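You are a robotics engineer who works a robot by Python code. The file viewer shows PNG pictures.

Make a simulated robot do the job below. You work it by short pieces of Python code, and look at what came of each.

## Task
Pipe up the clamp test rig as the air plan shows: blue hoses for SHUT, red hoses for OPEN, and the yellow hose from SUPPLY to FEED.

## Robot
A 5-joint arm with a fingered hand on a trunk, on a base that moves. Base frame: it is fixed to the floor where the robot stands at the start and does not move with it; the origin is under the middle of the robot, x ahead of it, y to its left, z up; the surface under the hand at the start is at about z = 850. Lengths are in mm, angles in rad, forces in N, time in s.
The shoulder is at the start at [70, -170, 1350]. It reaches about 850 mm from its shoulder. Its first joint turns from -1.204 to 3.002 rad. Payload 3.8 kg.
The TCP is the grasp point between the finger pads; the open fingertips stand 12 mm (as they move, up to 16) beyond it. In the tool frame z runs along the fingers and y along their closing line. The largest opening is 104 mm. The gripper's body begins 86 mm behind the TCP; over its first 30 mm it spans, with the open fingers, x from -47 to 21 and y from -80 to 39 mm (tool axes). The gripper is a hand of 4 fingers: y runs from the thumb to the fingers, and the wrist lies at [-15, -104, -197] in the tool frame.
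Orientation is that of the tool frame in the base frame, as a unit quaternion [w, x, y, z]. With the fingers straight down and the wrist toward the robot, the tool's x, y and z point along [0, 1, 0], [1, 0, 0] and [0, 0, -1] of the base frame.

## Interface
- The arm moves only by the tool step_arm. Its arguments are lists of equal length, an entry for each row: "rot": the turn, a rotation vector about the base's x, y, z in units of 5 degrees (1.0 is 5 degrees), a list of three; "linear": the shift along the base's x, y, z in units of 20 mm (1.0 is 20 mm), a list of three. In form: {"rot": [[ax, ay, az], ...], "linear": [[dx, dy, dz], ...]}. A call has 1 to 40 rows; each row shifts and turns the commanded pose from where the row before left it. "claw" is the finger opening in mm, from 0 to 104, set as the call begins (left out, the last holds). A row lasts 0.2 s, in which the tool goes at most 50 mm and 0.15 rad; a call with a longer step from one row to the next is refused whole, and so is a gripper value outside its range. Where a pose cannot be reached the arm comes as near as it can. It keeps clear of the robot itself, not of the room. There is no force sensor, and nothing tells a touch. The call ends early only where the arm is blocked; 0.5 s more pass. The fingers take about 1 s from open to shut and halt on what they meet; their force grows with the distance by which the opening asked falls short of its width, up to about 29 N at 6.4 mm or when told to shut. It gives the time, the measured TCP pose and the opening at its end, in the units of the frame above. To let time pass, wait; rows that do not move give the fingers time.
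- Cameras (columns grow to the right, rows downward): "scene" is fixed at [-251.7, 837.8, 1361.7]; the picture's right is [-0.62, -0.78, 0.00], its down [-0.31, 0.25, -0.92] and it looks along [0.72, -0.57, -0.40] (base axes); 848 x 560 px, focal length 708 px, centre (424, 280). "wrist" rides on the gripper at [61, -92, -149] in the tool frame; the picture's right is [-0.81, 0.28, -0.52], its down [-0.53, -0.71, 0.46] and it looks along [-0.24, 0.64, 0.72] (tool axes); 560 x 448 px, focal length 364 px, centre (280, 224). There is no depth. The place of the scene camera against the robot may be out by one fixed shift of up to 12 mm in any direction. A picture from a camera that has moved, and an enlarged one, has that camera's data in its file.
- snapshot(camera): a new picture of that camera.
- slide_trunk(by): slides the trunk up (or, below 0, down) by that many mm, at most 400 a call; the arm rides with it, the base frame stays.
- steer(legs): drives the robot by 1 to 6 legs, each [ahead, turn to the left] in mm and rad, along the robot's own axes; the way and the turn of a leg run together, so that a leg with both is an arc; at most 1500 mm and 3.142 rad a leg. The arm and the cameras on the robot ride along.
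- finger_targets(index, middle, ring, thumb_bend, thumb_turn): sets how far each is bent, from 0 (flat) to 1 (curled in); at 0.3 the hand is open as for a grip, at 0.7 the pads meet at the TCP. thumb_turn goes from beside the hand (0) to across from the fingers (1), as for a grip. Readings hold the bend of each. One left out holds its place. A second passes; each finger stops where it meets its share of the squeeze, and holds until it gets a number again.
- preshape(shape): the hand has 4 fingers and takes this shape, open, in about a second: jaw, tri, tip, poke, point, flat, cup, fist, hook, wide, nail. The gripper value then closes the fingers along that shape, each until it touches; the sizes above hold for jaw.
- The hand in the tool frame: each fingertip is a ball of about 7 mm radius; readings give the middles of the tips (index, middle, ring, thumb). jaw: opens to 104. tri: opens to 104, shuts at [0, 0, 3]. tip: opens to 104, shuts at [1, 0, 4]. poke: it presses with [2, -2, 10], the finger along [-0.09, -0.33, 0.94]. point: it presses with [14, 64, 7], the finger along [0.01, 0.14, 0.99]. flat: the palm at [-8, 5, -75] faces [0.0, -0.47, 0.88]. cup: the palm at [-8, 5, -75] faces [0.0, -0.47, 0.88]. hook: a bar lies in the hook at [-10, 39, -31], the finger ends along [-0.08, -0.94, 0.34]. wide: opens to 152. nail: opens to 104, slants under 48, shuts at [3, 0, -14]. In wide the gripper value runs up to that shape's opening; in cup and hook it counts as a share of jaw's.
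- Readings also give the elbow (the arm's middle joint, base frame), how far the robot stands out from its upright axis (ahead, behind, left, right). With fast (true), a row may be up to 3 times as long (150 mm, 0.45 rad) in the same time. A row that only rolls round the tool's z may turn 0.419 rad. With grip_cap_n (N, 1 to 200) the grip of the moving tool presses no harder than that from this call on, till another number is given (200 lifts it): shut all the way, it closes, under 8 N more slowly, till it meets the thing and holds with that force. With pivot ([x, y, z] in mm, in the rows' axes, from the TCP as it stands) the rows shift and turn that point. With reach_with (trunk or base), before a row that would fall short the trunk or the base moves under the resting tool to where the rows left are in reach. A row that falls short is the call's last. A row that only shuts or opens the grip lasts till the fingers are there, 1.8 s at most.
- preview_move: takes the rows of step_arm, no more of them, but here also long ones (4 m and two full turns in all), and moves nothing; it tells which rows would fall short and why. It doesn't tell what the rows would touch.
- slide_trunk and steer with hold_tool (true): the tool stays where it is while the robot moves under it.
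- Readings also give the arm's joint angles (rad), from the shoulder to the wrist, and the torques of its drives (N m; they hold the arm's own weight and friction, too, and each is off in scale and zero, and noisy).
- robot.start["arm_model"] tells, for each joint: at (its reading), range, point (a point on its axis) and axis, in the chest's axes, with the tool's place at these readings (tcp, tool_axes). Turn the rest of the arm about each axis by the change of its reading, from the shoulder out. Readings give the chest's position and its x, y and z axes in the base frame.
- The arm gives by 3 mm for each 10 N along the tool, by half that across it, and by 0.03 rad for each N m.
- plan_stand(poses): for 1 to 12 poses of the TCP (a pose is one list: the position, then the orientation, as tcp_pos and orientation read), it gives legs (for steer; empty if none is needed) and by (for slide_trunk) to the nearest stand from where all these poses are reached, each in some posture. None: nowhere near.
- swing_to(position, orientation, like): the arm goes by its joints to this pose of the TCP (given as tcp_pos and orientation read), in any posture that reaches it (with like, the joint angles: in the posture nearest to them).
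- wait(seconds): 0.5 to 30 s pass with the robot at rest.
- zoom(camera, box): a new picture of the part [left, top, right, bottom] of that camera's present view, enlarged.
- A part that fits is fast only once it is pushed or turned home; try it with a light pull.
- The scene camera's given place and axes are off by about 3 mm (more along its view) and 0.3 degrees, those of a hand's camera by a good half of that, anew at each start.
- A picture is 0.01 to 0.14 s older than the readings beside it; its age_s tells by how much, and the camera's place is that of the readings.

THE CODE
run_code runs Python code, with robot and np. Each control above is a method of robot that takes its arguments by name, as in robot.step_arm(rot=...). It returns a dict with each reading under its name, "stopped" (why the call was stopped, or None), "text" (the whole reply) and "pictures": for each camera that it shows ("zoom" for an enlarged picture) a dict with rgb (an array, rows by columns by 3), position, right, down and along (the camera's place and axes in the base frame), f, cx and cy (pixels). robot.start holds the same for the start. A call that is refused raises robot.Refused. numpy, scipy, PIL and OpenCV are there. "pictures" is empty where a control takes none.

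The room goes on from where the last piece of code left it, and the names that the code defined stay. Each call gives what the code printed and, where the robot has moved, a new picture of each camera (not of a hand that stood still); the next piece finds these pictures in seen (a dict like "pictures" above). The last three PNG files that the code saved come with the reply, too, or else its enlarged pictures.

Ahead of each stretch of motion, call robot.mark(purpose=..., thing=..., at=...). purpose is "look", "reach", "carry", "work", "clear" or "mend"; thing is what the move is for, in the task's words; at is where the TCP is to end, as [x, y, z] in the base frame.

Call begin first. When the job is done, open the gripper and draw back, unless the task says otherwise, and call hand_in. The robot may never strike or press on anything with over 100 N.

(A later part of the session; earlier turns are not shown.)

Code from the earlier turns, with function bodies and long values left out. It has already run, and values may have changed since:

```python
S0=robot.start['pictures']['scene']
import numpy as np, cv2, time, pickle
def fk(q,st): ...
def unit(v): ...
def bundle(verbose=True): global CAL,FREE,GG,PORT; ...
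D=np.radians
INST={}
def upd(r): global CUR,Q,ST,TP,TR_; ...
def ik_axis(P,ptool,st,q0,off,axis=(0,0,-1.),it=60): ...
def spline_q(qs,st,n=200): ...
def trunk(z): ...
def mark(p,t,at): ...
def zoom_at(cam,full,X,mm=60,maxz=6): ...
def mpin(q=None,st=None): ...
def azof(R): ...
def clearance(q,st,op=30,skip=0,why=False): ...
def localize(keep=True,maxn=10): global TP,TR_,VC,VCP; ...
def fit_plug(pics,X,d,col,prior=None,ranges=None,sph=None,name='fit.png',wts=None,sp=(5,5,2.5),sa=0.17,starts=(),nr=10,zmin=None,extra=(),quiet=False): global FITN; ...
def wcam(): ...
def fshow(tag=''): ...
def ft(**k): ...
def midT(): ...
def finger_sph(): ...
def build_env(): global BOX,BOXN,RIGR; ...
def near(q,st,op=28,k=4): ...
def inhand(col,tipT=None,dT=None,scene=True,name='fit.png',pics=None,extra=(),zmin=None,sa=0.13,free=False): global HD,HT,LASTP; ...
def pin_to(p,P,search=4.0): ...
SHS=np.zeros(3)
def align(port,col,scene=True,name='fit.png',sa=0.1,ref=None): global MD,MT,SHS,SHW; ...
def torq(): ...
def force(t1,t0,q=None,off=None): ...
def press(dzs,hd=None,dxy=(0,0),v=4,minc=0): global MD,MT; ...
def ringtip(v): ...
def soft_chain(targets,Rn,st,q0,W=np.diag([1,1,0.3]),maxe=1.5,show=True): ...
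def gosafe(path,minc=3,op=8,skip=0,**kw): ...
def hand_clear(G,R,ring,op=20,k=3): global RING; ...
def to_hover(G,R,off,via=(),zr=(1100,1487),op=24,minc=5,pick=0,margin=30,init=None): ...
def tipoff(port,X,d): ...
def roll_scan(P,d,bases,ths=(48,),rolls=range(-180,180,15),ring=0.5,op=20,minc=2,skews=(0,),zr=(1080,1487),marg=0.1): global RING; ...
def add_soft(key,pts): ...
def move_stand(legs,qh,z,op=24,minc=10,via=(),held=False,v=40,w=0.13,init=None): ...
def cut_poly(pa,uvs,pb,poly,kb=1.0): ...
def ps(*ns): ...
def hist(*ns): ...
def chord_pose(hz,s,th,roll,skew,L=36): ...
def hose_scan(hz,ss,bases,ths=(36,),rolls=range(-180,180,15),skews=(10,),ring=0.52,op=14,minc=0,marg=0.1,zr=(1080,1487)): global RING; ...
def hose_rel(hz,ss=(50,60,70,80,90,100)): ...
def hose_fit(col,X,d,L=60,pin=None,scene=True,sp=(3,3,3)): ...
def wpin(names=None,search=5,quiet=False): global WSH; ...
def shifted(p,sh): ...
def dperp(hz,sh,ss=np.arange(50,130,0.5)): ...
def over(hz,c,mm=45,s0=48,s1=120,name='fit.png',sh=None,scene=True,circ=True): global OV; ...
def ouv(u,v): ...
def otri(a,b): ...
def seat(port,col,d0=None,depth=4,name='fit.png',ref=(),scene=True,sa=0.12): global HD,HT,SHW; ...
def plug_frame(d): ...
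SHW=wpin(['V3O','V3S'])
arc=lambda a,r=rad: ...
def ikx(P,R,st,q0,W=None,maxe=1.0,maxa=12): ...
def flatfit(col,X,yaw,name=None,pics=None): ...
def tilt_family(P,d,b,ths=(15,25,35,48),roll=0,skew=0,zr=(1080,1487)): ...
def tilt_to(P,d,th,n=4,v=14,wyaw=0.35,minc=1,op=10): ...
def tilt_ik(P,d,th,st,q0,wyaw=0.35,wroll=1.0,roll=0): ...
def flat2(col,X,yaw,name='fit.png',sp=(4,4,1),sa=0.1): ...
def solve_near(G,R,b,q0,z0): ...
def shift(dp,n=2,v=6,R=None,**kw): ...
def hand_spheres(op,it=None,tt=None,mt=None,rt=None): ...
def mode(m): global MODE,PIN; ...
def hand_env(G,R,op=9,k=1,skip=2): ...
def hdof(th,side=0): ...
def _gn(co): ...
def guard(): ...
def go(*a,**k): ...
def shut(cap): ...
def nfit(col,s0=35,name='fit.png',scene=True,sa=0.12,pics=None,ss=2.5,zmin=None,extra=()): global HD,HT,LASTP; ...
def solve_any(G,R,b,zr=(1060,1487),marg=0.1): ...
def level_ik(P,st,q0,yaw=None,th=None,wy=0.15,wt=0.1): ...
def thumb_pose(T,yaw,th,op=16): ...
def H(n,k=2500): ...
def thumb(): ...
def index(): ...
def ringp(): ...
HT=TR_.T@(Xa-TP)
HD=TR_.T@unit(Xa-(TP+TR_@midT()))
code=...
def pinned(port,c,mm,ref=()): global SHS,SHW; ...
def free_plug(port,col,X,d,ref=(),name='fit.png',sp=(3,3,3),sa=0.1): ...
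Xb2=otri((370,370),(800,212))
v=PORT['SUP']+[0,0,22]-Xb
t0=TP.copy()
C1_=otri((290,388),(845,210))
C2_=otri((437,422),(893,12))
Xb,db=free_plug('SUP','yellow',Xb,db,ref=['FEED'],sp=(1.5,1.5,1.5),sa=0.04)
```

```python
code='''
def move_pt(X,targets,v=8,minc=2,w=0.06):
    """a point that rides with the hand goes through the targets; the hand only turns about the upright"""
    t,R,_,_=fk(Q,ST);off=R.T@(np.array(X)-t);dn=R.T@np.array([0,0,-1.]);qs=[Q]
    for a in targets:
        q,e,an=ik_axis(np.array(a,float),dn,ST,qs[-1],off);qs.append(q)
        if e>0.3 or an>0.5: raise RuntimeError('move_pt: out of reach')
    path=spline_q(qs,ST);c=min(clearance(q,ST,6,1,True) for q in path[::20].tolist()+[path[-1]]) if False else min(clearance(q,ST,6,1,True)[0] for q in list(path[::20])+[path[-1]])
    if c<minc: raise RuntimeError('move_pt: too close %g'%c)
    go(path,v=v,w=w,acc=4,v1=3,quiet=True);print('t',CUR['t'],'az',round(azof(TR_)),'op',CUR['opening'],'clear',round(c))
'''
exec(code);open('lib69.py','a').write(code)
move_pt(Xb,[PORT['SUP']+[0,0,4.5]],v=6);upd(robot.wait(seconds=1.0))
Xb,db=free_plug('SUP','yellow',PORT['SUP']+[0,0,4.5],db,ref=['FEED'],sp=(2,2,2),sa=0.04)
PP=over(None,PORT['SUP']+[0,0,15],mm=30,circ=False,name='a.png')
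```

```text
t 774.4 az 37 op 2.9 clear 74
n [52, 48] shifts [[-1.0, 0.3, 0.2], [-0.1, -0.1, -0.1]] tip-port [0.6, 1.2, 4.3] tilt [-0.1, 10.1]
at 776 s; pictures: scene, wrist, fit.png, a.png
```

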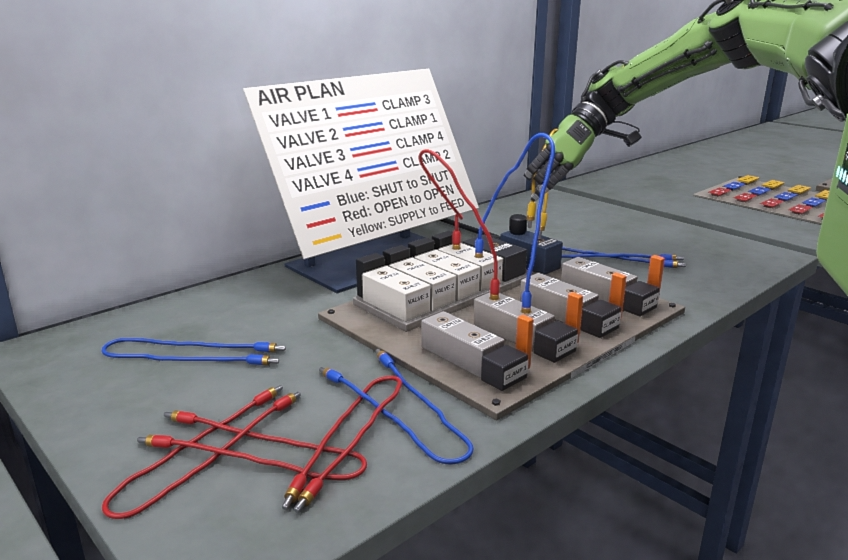

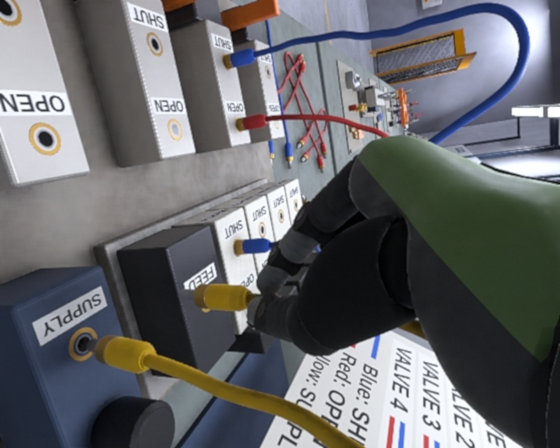

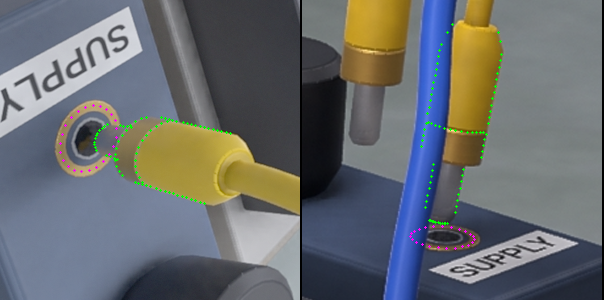

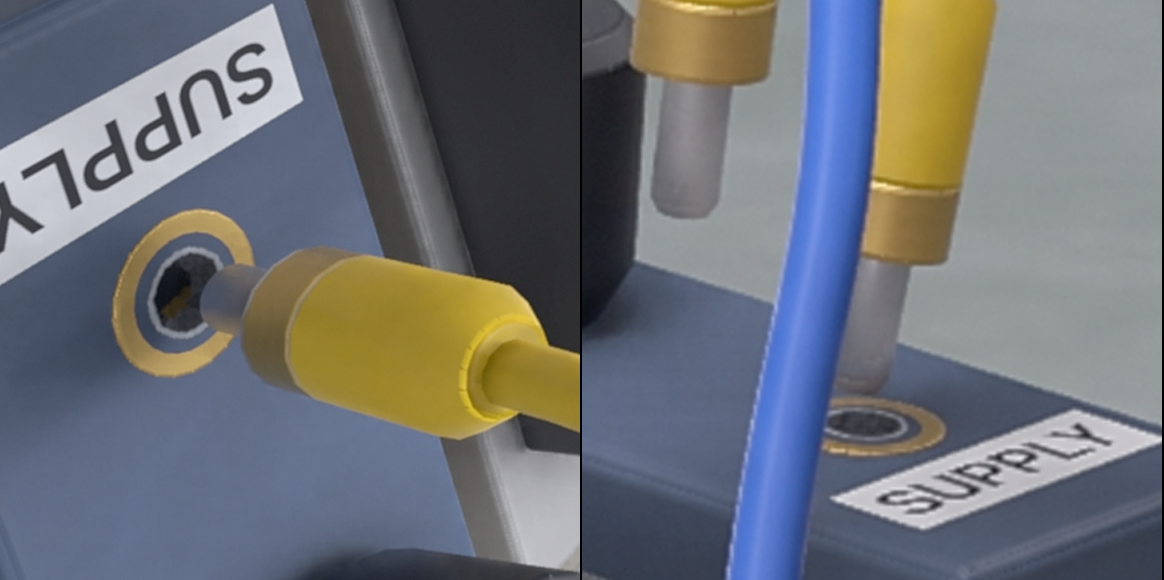

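```python
P=PORT['SUP'];move_pt(Xb,[P+[0,-0.2,1.5],P+[0,0,-4],P+[0,1.5,-11]],v=3);upd(robot.wait(seconds=0.5))
kp=HT,HD;Xb,db=seat('SUP','yellow',d0=db,depth=4);HT,HD=kp
PP=over(None,PORT['SUP']+[0,0,15],mm=30,circ=False,name='a.png')
```

```text
t 777.3 az 34 op 2.9 clear 66
seat n [47, 24] tip-port [0.3, 0.4, -4.4] top leans [-0.1, -9.2]
  theta 57.1 side 4.9 {'i': [75.4, 55.8, -12.2], 'm': [115.8, 34.8, -4.4], 'r': [109.2, 41.6, -26.4], 't': [78.3, 38.3, -13.3]} op 2.9
at 778 s; pictures: scene, wrist, fit.png, a.png
```

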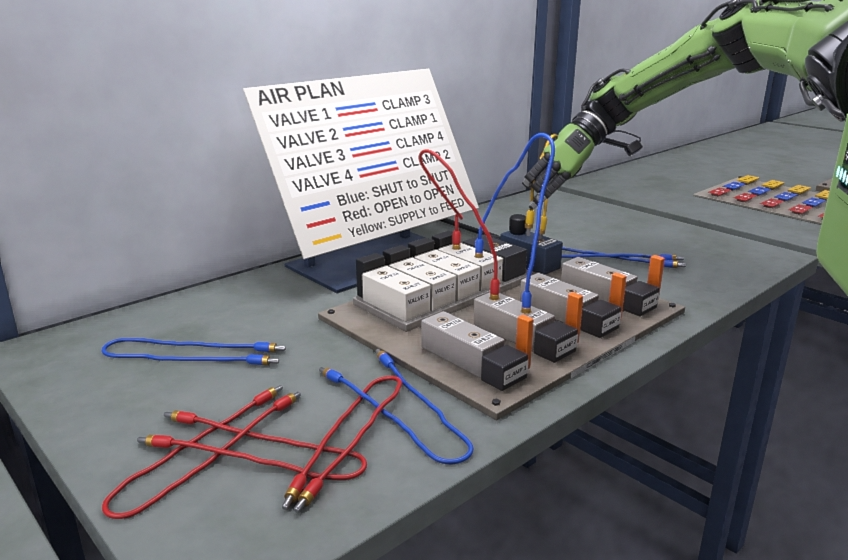

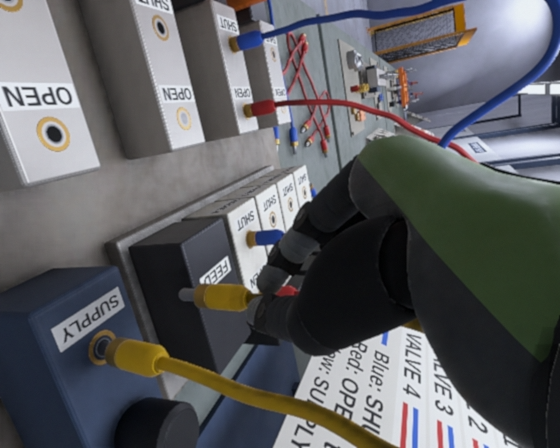

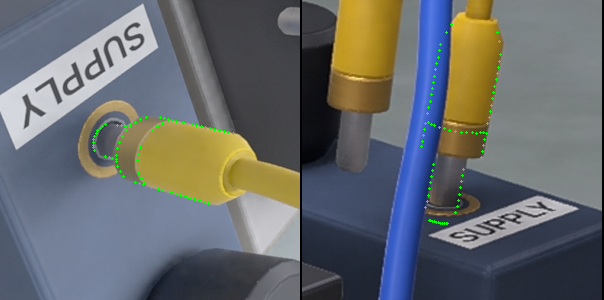

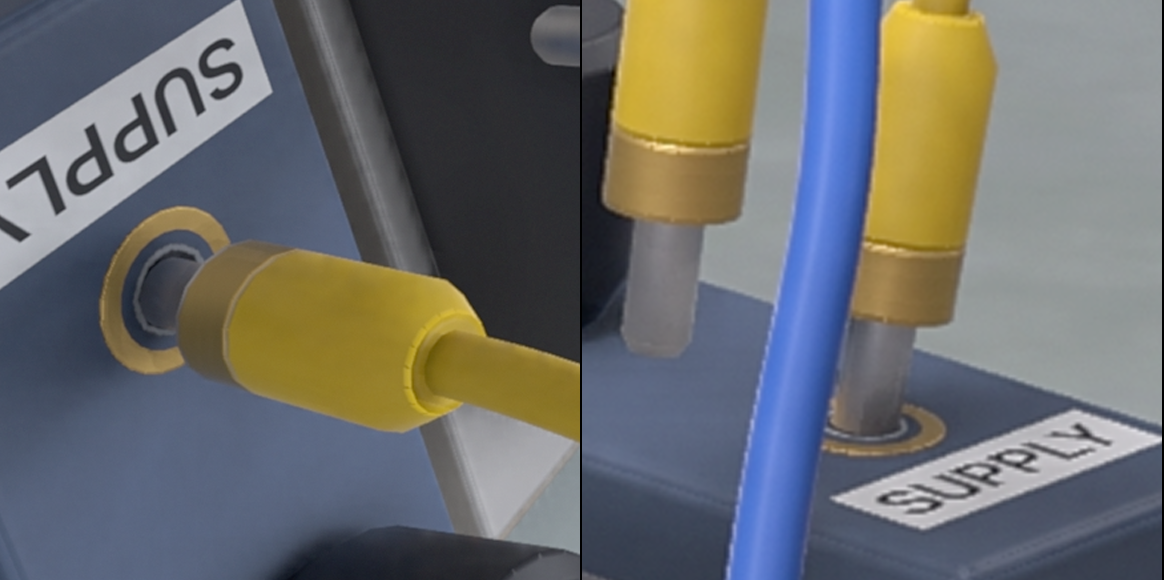

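```python
pics,_=pinned('SUP',TP+TR_@HT+[0,0,15],90)
X,d=inhand('yellow',pics=pics,name=None,sa=0.1)
print(X-PORT['FEED'])
mark('carry','yellow hose end to FEED',PORT['FEED']+[0,0,63])
P=PORT['FEED'];move_pt(X,[(X+P)/2*[1,1,0]+[0,0,P[2]+7.5],P+[0,0,5.5]],v=10);upd(robot.wait(seconds=0.5))
X,d=align('FEED','yellow',ref=['SUP']);print(near(Q,ST,6,3),ST[3])
PP=over(None,(PORT['SUP']+PORT['FEED'])/2+[0,0,30],mm=85,circ=False,name='a.png')
```

```text
t 777.8 n [67, 52] tip [558.0, -60.0, 936.9] yaw/pitch 95 -85.0 | theta 54.4 side 1.5 op 2.9 s/y/deep {'i': [57.9, 7.5, -3.8], 'm': [96.6, -15.3, -14.7], 'r': [91.4, -9.4, 8.0], 't': [59.9, -10.2, -3.8]}
[-27.63 -56.74  12.53]
t 779.9 az 22 op 2.9 clear 34
t 780.8 n [61, 53] tip [586.2, -3.9, 929.9] yaw/pitch 85 -85.0 | theta 54.4 side 1.5 op 2.9 s/y/deep {'i': [58.7, 9.0, -4.0], 'm': [97.4, -13.8, -14.8], 'r': [92.2, -7.8, 7.8], 't': [60.6, -8.7, -4.0]}
   cam shifts [[-0.6, 0.4, 0.4], [-0.1, -0.0, -0.1]] tip-port [0.57, -0.65, 5.55] tilt [0.5, 5.0]
[('ipip', 'arch', 34.4), ('imcp', 'arch', 36.5), ('iprox', 'arch', 36.5)] 1289.3
at 785 s; pictures: scene, wrist, fit.png, a.png
```

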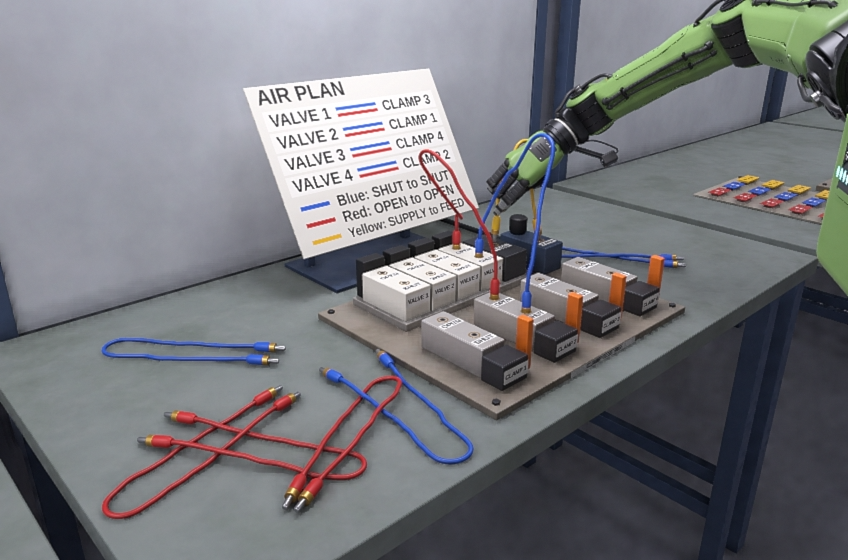

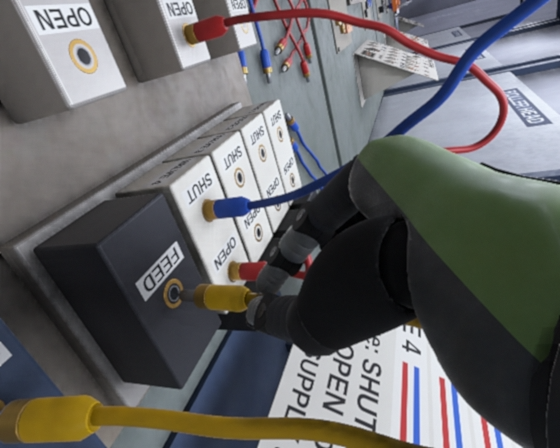

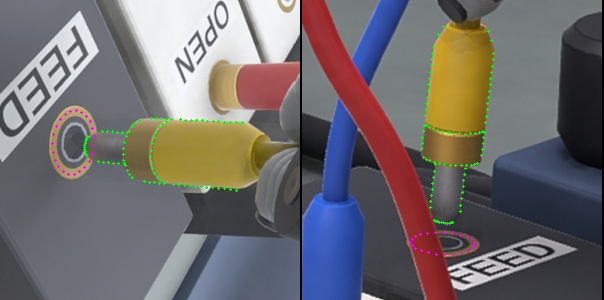

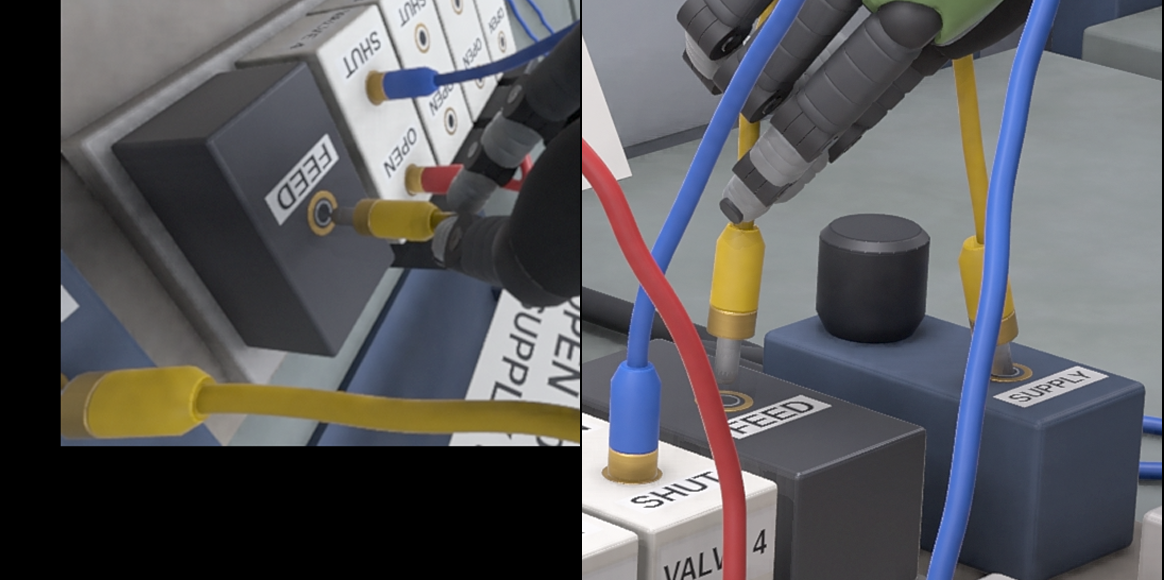

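```python
mark('work','yellow hose plug into FEED',PORT['FEED']+[0,0,44])
move_pt(X,[P+[0,0,2],P+[0,0.5,-3.5]],v=3)
X,d=seat('FEED','yellow',d0=d,depth=3.5,name=None)
m=TP+TR_@midT()+SHW;v=P-m;print(v)
TREF=torq()
if X[2]-P[2]<-2:
    press([-1,-3,-6],dxy=v[:2]*0.85,v=4)
    X,d=seat('FEED','yellow',d0=np.zeros(3),depth=8,name=None)
print(P-(TP+TR_@midT()+SHW))
PP=over(None,P+[0,0,30],mm=45,sh=SHW)
```

```text
t 787.1 az 19 op 2.8 clear 32
seat n [32, 52] tip-port [-0.3, 0.4, -3.0] top leans [-0.8, -4.7]
  theta 54.3 side 1.5 {'i': [56.6, 9.9, 3.8], 'm': [95.3, -13.5, 13.5], 'r': [90.2, -6.2, -8.8], 't': [58.6, -7.7, 2.8]} op 2.8
[  4.57   4.23 -54.39]
t 788.1 tcp [589.2, -5.6, 980.4] op 2.8 torq [ 3.07 12.95 -0.44  0.24  0.11] F [-1.4 -2.5  5.9]
seat n [49, 35] tip-port [-1.2, 1.3, -5.4] top leans [5.1, -0.2]
  theta 47.2 side -1.6 {'i': [55.0, 7.2, 3.9], 'm': [91.4, -18.1, 17.2], 'r': [89.6, -12.3, -5.8], 't': [56.7, -10.4, 2.2]} op 2.8
[ -1.14   1.11 -50.42]
at 792 s; pictures: scene, wrist, fit.png
```

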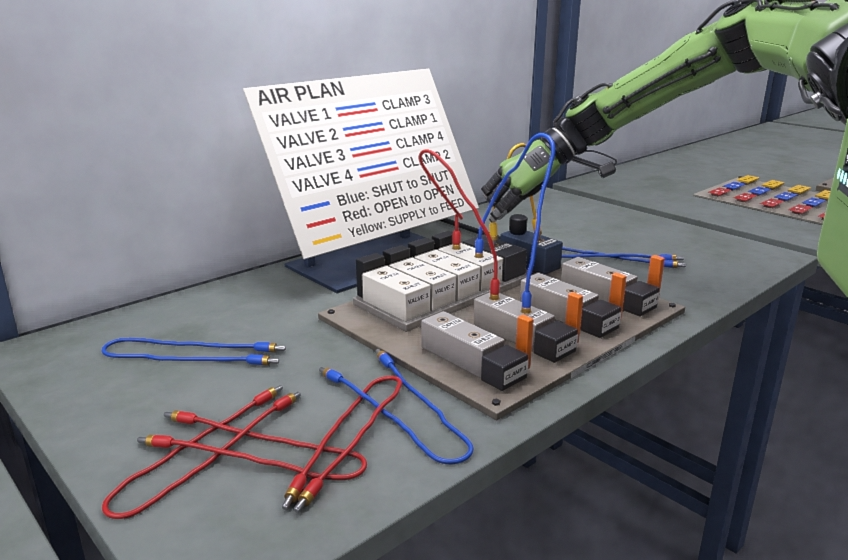

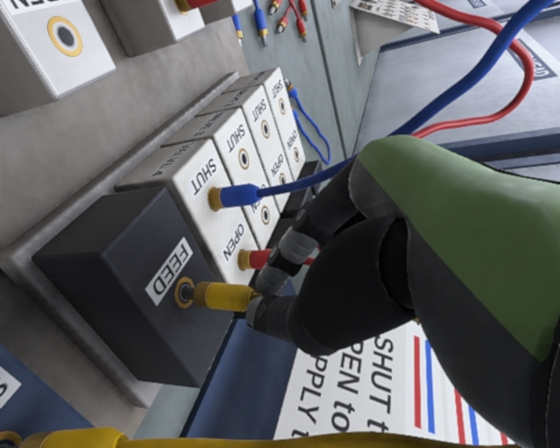

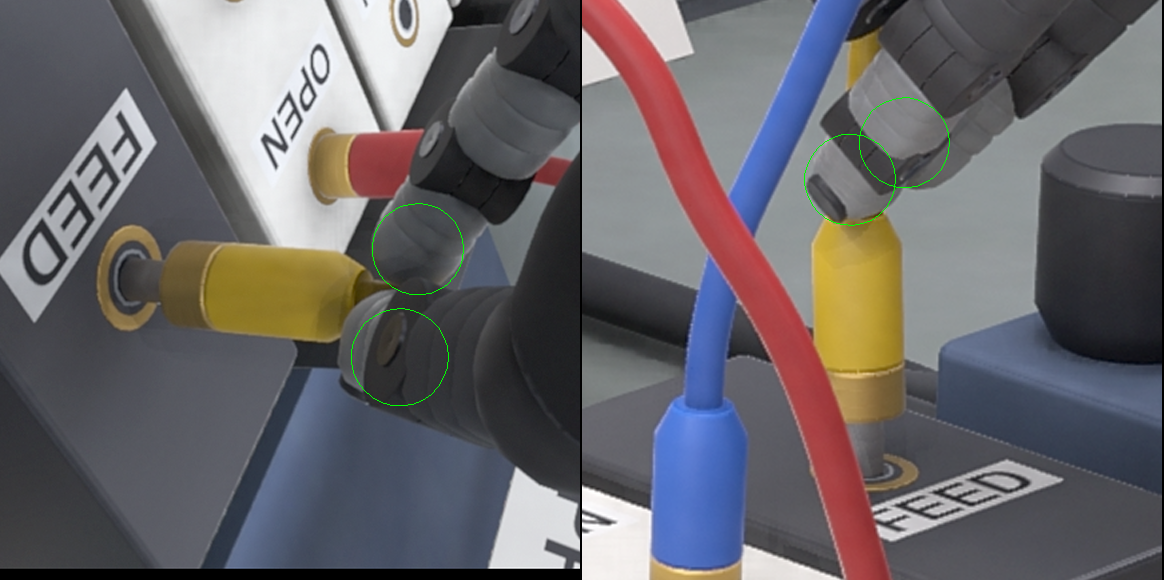

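```python
press([-1,-3,-5.5,-8],hd=hdof(42,0),dxy=(-2.5,-1.0),v=4)
SHW=wpin(['FEED','V3S','V3O'])
X,d=seat('FEED','yellow',d0=np.zeros(3),depth=9,name=None)
print(P-(TP+TR_@midT()+SHW),near(Q,ST,6,3),azof(TR_))
PP=over(None,P+[0,0,30],mm=45,sh=SHW)
```

```text
t 798.4 tcp [583.2, -6.1, 973.8] op 0.0 torq [ 1.89 13.1  -0.23  0.03  0.22] F [-2.7 -3.8  9.2]
wpin ['FEED', 'V3S', 'V3O'] [-1.  -0.6  1.1] res 0.09
seat n [47, 35] tip-port [-0.2, 0.4, -8.4] top leans [5.6, 0.0]
  theta 36.7 side 1.8 {'i': [50.1, 5.8, 10.2], 'm': [85.4, -14.5, 30.3], 'r': [89.2, -9.6, 8.6], 't': [52.2, -7.6, 10.0]} op 0.0
[  4.41   3.77 -43.42] [('rmcp', 'arch', 25.9), ('rpip', 'arch', 28.1), ('rprox', 'arch', 28.6)] 19.40080508214201
at 805 s; pictures: scene, wrist, fit.png
```

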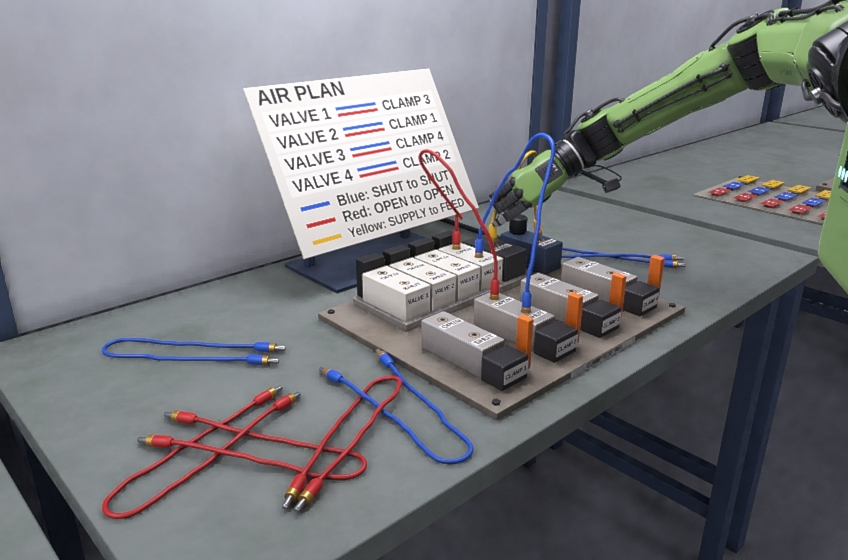

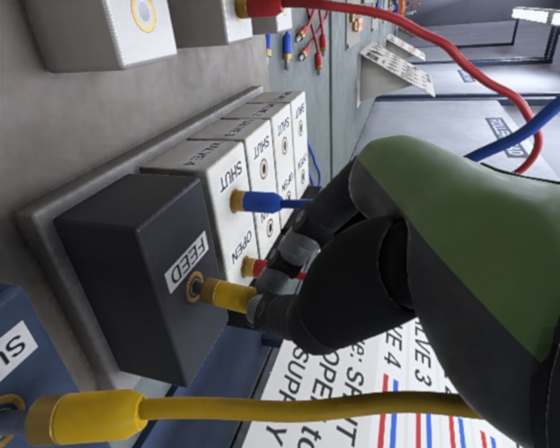

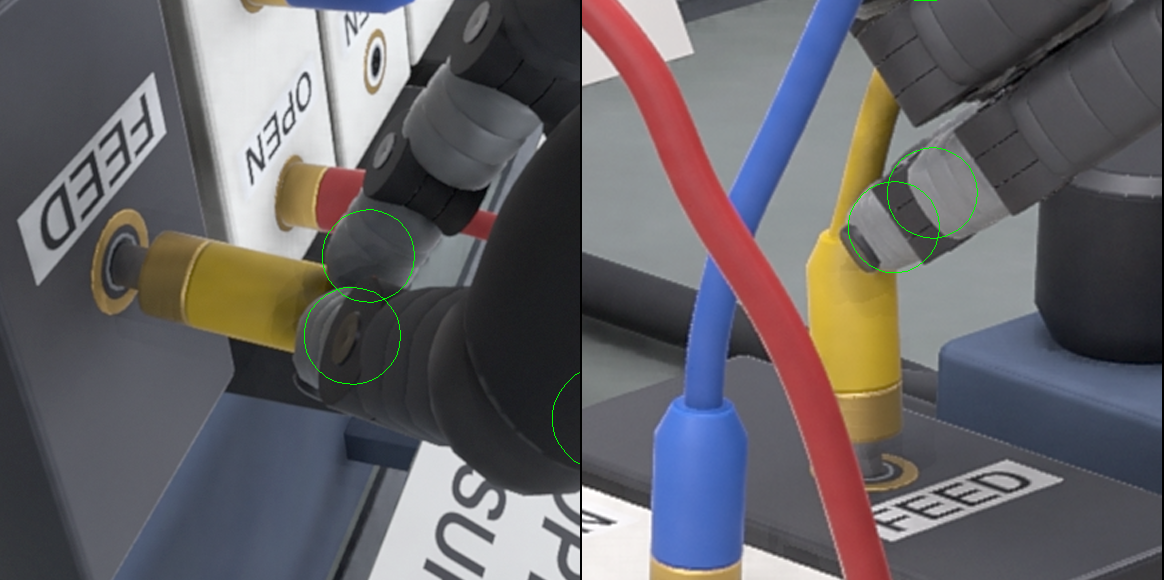

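```python
code='''
def straddle(port,h,out=1.5,hd=None,up=3,side=0.0,v=6,minc=-12):
    """the open tips' middle goes over the port's axis, h above the port and a little past the hose"""
    hd=hdof(31,-1) if hd is None else hd;a=D(azof(TR_));o=np.array([np.cos(a),np.sin(a),0]);l=np.array([-o[1],o[0],0])
    m=TP+TR_@midT()+SHW;w=PORT[port]+o*out+l*side+[0,0,h]-m
    press([max(w[2]*0.7,0)+up*0.3,w[2]+up*0.2,w[2]],hd=hd,dxy=w[:2],minc=minc,v=v)
def where(port):
    a=D(azof(TR_));o=np.array([np.cos(a),np.sin(a),0]);l=np.array([-o[1],o[0],0]);T=np.array(CUR['fingertips'])@TR_.T+TP+SHW-PORT[port]
    f=lambda t:np.round([t@o,t@l,t[2]],1).tolist();print('  out/left/up  mid',f((T[0]+T[3])/2),'index',f(T[0]),'thumb',f(T[3]),'az',round(azof(TR_)),'op',CUR['opening'],near(Q,ST,6,2))
'''
exec(code);open('lib69.py','a').write(code)
press([4.5],v=5)
ft(index=0.635,thumb_bend=0.65,thumb_turn=0.965,ring=0.56);upd(robot.wait(seconds=0.5));RING=np.array(CUR['fingertips'][2])
SHW=wpin(['FEED','V3S','V3O']);X,d=seat('FEED','yellow',d0=np.zeros(3),depth=9,name=None)
straddle('FEED',48.5,out=3.0)
SHW=wpin(['FEED','V3S','V3O']);X,d=seat('FEED','yellow',d0=np.zeros(3),depth=9,name=None);where('FEED')
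PP=over(None,P+[0,0,35],mm=45,sh=SHW)
```

```text
t 809.9 tcp [583.6, -6.6, 976.3] op 0.0 torq [ 3.18 15.62 -0.89  0.31  0.15] F [-0.1 -0.9  1.2]
{'index': 0.635, 'thumb_bend': 0.65, 'thumb_turn': 0.965, 'ring': 0.56} t 811.3 fingers op 16.7 bend [0.63, 0.86, 0.57, 0.64, 0.99] [[6.7, 16.6, 3.6], [-8.7, -14.2, -29.6], [-26.5, 25.0, -0.1], [5.3, -15.1, 2.9]] 
wpin ['FEED', 'V3S', 'V3O'] [-0.5  0.5  1.5] res 0.1
seat n [42, 42] tip-port [-0.1, 0.4, -8.5] top leans [0.7, -0.4]
  theta 41.8 side 0.7 {'i': [54.1, 14.7, 5.6], 'm': [88.1, -15.6, 20.1], 'r': [81.2, 24.8, -14.4], 't': [56.0, -17.0, 5.2]} op 16.8
t 813.9 tcp [590.2, -5.1, 977.7] op 16.8 torq [ 3.88 16.79 -0.2   0.51  0.1 ] F [-0.3 -2.1 -0.8]
wpin ['FEED'] [-1.3  2.   1.4] res 0.02
seat n [41, 41] tip-port [0.1, 0.2, -8.6] top leans [0.3, 0.0]
  theta 30.6 side -1.3 {'i': [56.1, 15.7, -2.2], 'm': [85.5, -15.8, 18.5], 'r': [86.8, 24.7, -16.6], 't': [56.9, -16.0, -2.3]} op 16.8
  out/left/up  mid [2.8, -0.2, 47.9] index [3.0, 15.7, 47.5] thumb [2.6, -16.0, 48.3] az 23 op 16.8 [('rpip', 'arch', 17.0), ('rtip', 'arch', 23.2)]
at 814 s; pictures: scene, wrist, fit.png
```

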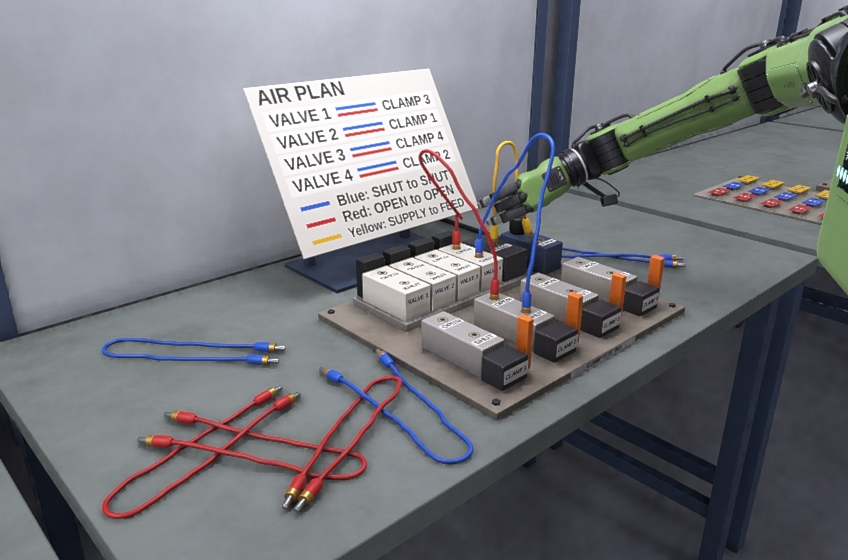

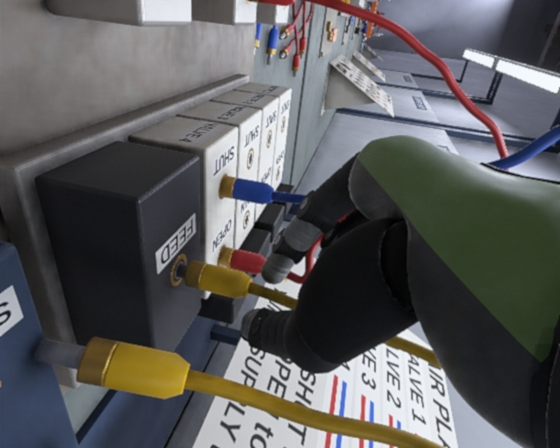

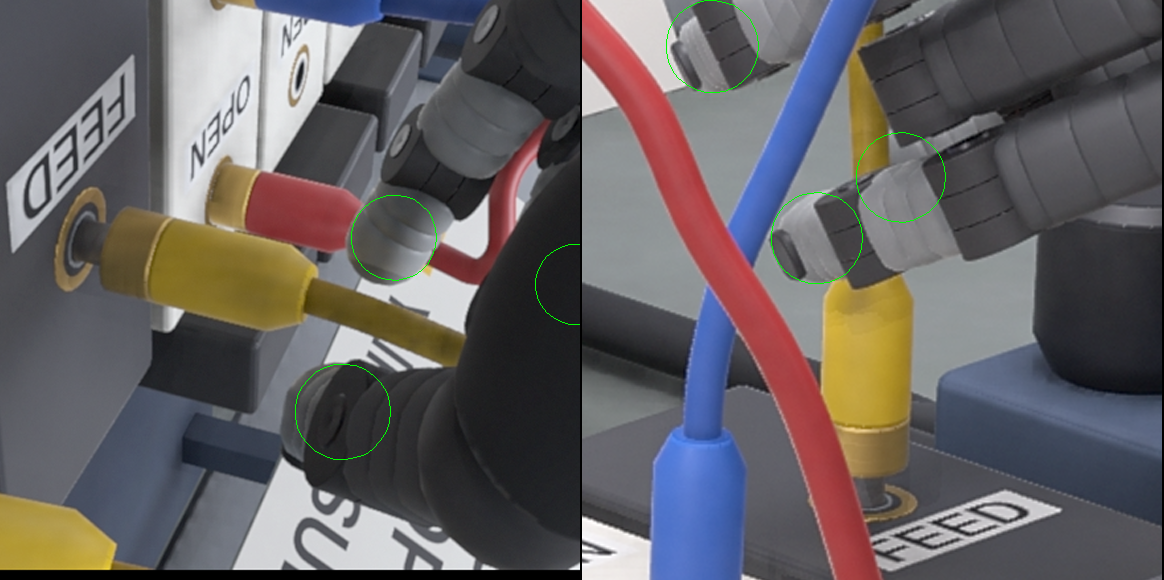

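```python
ft(index=0.71,thumb_bend=0.72,thumb_turn=0.965);upd(robot.wait(seconds=0.5));fshow();where('FEED')
if CUR['opening']>2.5:
    TREF=torq();trunk(ST[3]-12);print(force(torq(),TREF)[0],CUR['opening'])
SHW=wpin(['FEED','V3S','V3O']);X,d=seat('FEED','yellow',d0=np.zeros(3),depth=12,name=None);where('FEED')
PP=over(None,P+[0,0,25],mm=40,sh=SHW)
```

```text
{'index': 0.71, 'thumb_bend': 0.72, 'thumb_turn': 0.965} t 814.7 fingers op 3.6 bend [0.68, 0.86, 0.56, 0.69, 1.0] [[5.9, 9.6, 3.7], [-8.7, -14.2, -29.6], [-26.9, 26.3, 0.4], [5.5, -8.7, 2.5]] 
 t 815.4 fingers op 3.6 bend [0.68, 0.86, 0.56, 0.69, 1.0] [[5.9, 9.6, 3.7], [-8.7, -14.2, -29.6], [-26.9, 26.3, 0.4], [5.5, -8.7, 2.5]] 
  out/left/up  mid [2.8, -0.1, 48.5] index [3.3, 9.0, 48.2] thumb [2.2, -9.3, 48.7] az 23 op 3.6 [('rpip', 'arch', 16.6), ('rtip', 'arch', 23.0)]
t 816.3 stopped None tcp [588.7, -2.7, 969.9] op 2.0 st [-144.5, 133.0, 0.695, 1276.0] q [-0.5, 1.42, 1.23, 0.74, 0.03] model-meas [-1.2, -0.2, -2.2] 0.15
[-2.2 -2.  11.3] 2.0
wpin ['FEED'] [-0.3  0.6  0.7] res 0.01
seat n [34, 35] tip-port [-0.1, 0.2, -10.5] top leans [1.1, -1.2]
  theta 30.2 side 0.2 {'i': [50.0, 8.2, -2.5], 'm': [80.7, -12.8, 19.1], 'r': [79.7, 27.7, -16.4], 't': [52.7, -6.8, -3.6]} op 2.0
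  out/left/up  mid [3.5, -0.5, 40.8] index [3.0, 7.0, 39.7] thumb [3.9, -8.0, 41.9] az 23 op 2.0 [('rpip', 'arch', 14.0), ('rtip', 'arch', 21.6)]
at 818 s; pictures: scene, wrist, fit.png
```

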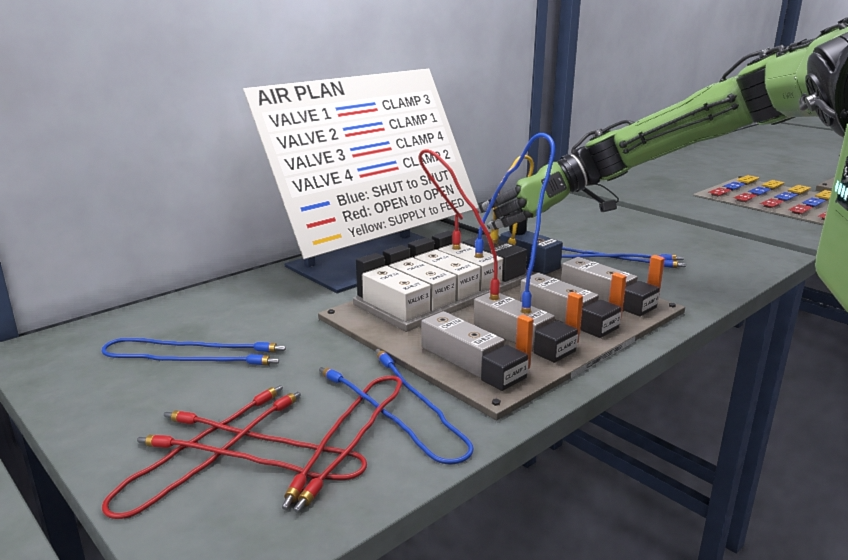

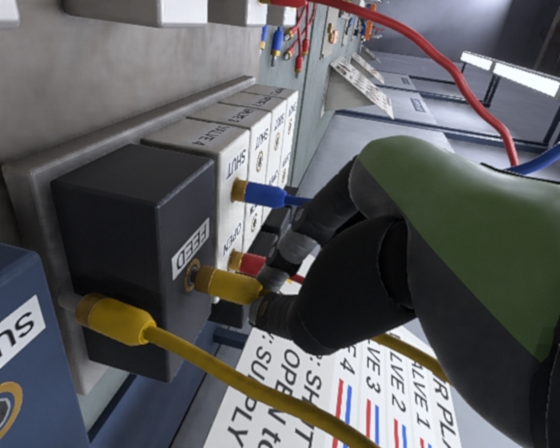

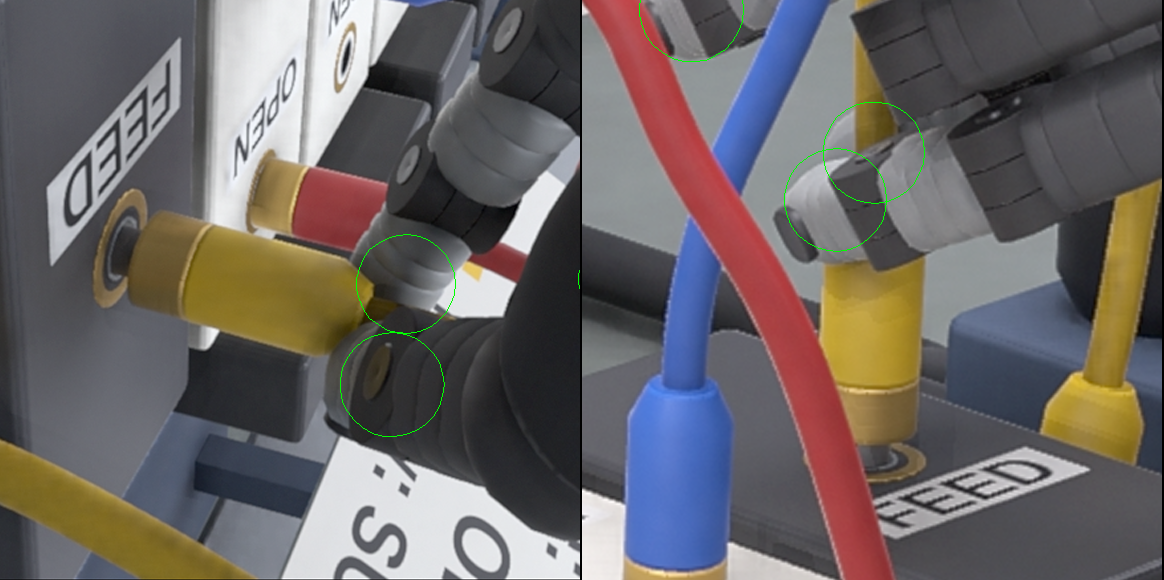

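```python
a=D(azof(TR_));o=np.array([np.cos(a),np.sin(a)])
press([-1.5,-3],dxy=-o*2.0,minc=-12)
trunk(ST[3]-7);print(force(torq(),TREF)[0],CUR['opening'])
SHW=wpin(['FEED','V3S','V3O']);X,d=seat('FEED','yellow',d0=np.zeros(3),depth=13,name=None);where('FEED')
PP=over(None,P+[0,0,25],mm=40,sh=SHW)
```

```text
t 818.8 tcp [588.0, -4.0, 966.3] op 0.8 torq [-0.98 12.19 -0.48 -0.12  0.38] F [-0.1 -0.7 11.6]
t 820.0 stopped None tcp [587.5, -1.7, 963.0] op 2.3 st [-146.2, 134.2, 0.695, 1267.2] q [-0.5, 1.42, 1.23, 0.74, 0.03] model-meas [-1.6, 0.8, -3.0] 0.22
[-1.7 -0.1 20.2] 2.3
wpin [] [0. 0. 0.] res None
seat n [37, 23] tip-port [0.5, -0.7, -16.1] top leans [-0.2, 0.1]
  theta 30.6 side -1.4 {'i': [49.0, 9.5, -2.5], 'm': [78.4, -13.4, 19.2], 'r': [78.3, 27.1, -16.3], 't': [51.1, -7.9, -4.4]} op 2.3
  out/left/up  mid [3.5, 0.1, 34.0] index [2.7, 8.8, 32.8] thumb [4.3, -8.7, 35.1] az 23 op 2.3 [('rpip', 'arch', 12.1), ('rdip', 'arch', 18.9)]
at 823 s; pictures: scene, wrist, fit.png
```

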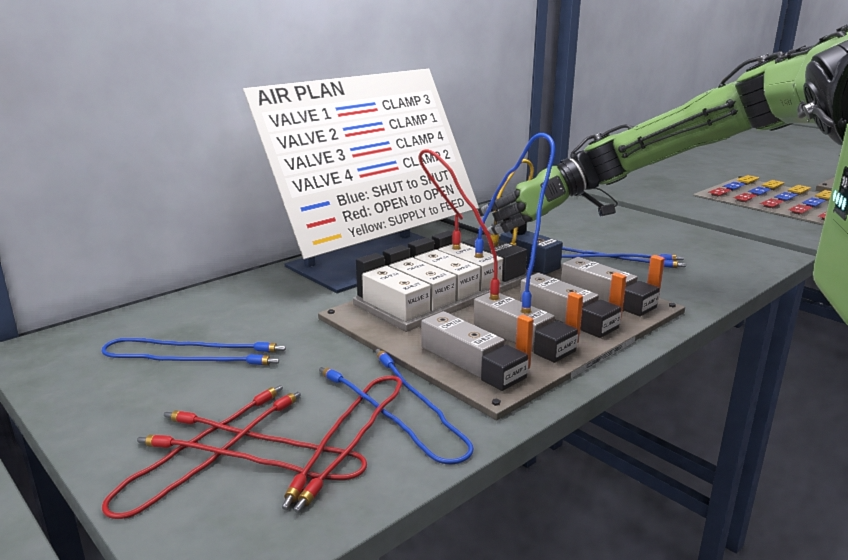

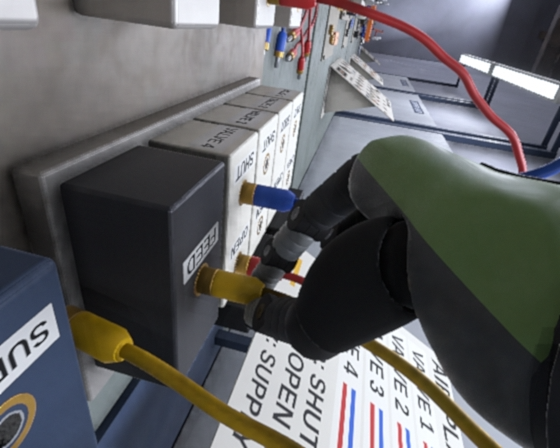

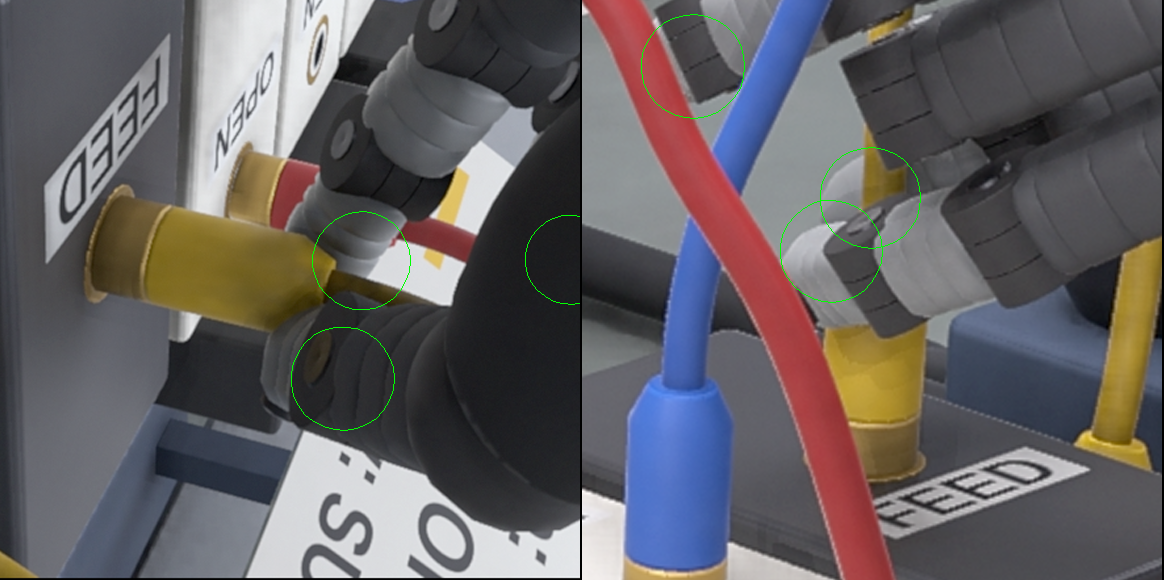

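```python
code='''
def pullcheck(port,col,refs,h=44,out=1.2):
    global SHW
    mark('work',f'{col} hose plug in {port}, pull check',PORT[port]+[0,0,h])
    ft(index=0.635,thumb_bend=0.65,thumb_turn=0.965);upd(robot.wait(seconds=0.5))
    straddle(port,h,out=out,up=0);where(port)
    ft(index=0.70,thumb_bend=0.71);upd(robot.wait(seconds=0.5))
    if CUR['opening']>2.4:
        t0=torq();trunk(ST[3]+9);print('PULL',force(torq(),t0)[0],CUR['opening'])
    else: print('MISSED')
    where(port);seat(port,col,d0=np.zeros(3),depth=15,sa=0.05,name=None)
'''
exec(code);open('lib69.py','a').write(code)
trunk(ST[3]+13);print(force(torq(),TREF)[0])
SHW=np.array([-0.8,1.0,1.0])
pullcheck('FEED','yellow',['V3S'])
PP=over(None,P+[0,0,25],mm=40,sh=SHW)
```

```text
t 824.4 stopped None tcp [588.5, -2.9, 968.0] op 0.9 st [-141.5, 133.2, 0.695, 1280.4] q [-0.5, 1.41, 1.23, 0.73, 0.02] model-meas [0.2, -0.6, -0.2] 0.17
[ 4.1  2.9 -1.8]
{'index': 0.635, 'thumb_bend': 0.65, 'thumb_turn': 0.965} t 825.8 fingers op 16.2 bend [0.63, 0.86, 0.56, 0.64, 0.99] [[6.4, 16.2, 4.0], [-8.6, -13.9, -30.7], [-26.9, 26.3, 0.4], [4.5, -15.0, 2.8]] 
t 828.2 tcp [586.9, -3.8, 974.5] op 16.4 torq [ 3.78 17.57 -0.41  0.55  0.15] F [ 1.2  1.  -2.4]
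  out/left/up  mid [0.8, 0.9, 44.7] index [1.0, 16.6, 43.9] thumb [0.6, -14.7, 45.5] az 24 op 16.4 [('rpip', 'arch', 16.1), ('rtip', 'arch', 23.4)]
{'index': 0.7, 'thumb_bend': 0.71} t 829.7 fingers op 4.1 bend [0.67, 0.86, 0.56, 0.69, 0.99] [[6.2, 9.3, 5.1], [-8.6, -13.9, -30.7], [-26.9, 26.3, 0.4], [5.6, -9.6, 4.5]] 
t 830.9 stopped None tcp [587.7, -4.0, 981.7] op 4.2 st [-142.4, 134.2, 0.695, 1289.4] q [-0.51, 1.43, 1.21, 0.77, 0.02] model-meas [0.0, -0.1, 0.5] 0.16
PULL [ 1.2 -0.1 -5.4] 4.2
  out/left/up  mid [1.9, 0.1, 51.4] index [2.4, 9.4, 51.0] thumb [1.3, -9.2, 51.8] az 24 op 4.2 [('rpip', 'arch', 16.5), ('rtip', 'arch', 24.9)]
seat n [35, 31] tip-port [-0.6, 0.7, -13.9] top leans [-0.6, -0.7]
  theta 31.6 side -0.7 {'i': [64.8, 9.0, -3.6], 'm': [95.4, -14.9, 19.0], 'r': [95.2, 25.3, -17.1], 't': [65.6, -9.6, -2.7]} op 4.2
at 832 s; pictures: scene, wrist, fit.png
```

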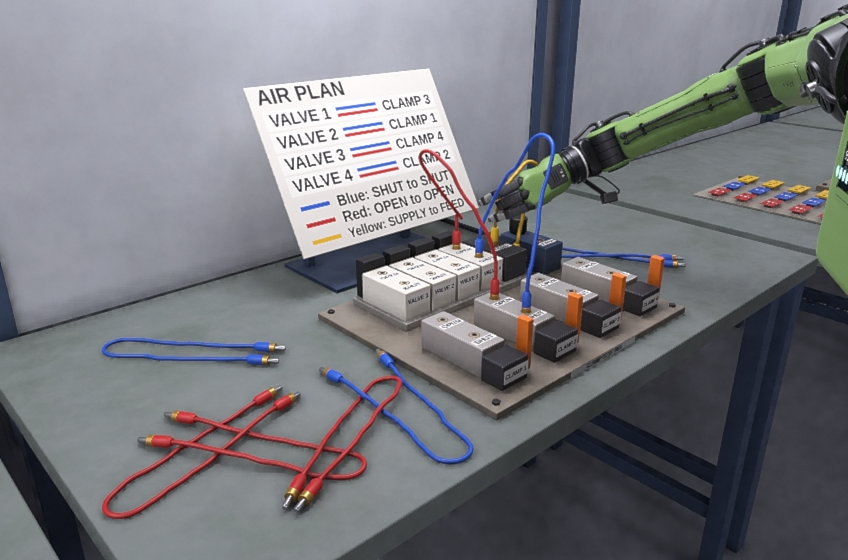

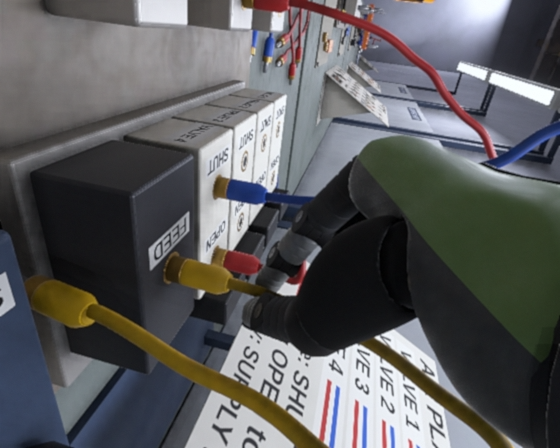

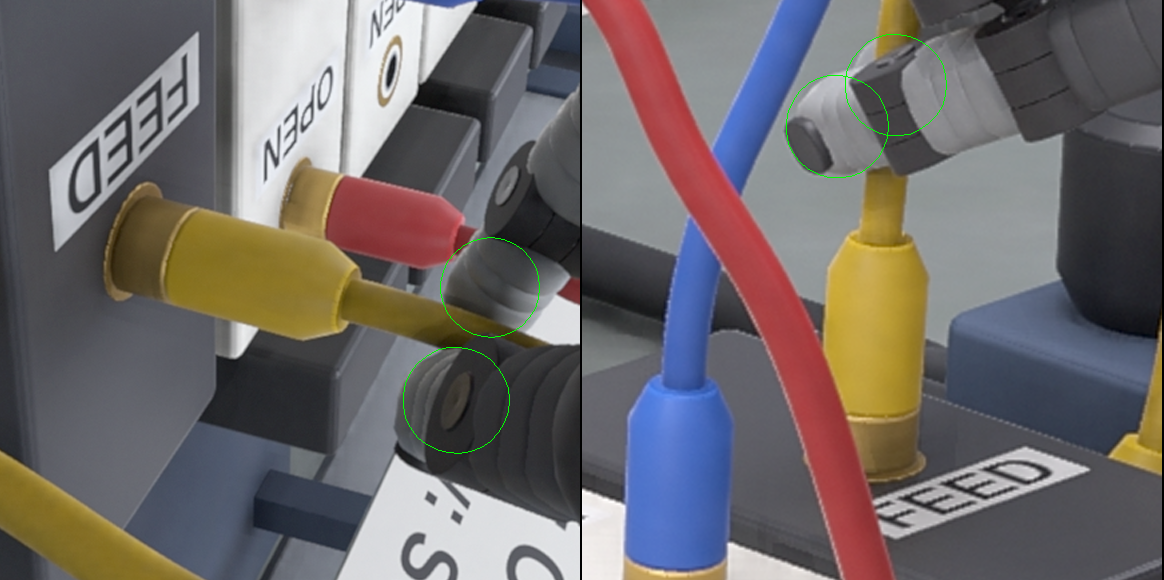

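```python
INST['FEED']='yellow';build_env()
a=D(azof(TR_));o=np.array([np.cos(a),np.sin(a),0]);l=np.array([-o[1],o[0],0])
ft(index=0.625,thumb_bend=0.635,thumb_turn=0.965)
m=mpin();mark('clear','plugged yellow hose',m-o*55-l*10+[0,0,8])
move_pt(m,[m-o*18+[0,0,1],m-o*38-l*2+[0,0,4],m-o*58-l*10+[0,0,8]],v=16,w=0.1);upd(robot.wait(seconds=1.0))
print(near(Q,ST,20,4),Q.round(2))
PP=over(None,np.array([575,-55,970.]),mm=110,circ=False)
```

```text
{'index': 0.625, 'thumb_bend': 0.635, 'thumb_turn': 0.965} t 832.7 fingers op 19.9 bend [0.62, 0.86, 0.56, 0.64, 0.99] [[5.7, 16.7, 4.5], [-8.6, -13.9, -30.7], [-26.9, 26.3, 0.4], [4.6, -17.4, 2.5]] 
t 835.0 az 41 op 19.6 clear 16
[('ttip', 'plugFEED', 45.3), ('itip', 'plugFEED', 49.3), ('rtip', 'arch', 50.5), ('rdip', 'arch', 51.1)] [-0.61  1.48  1.03  1.21 -0.11]
at 836 s; pictures: scene, wrist, fit.png
```

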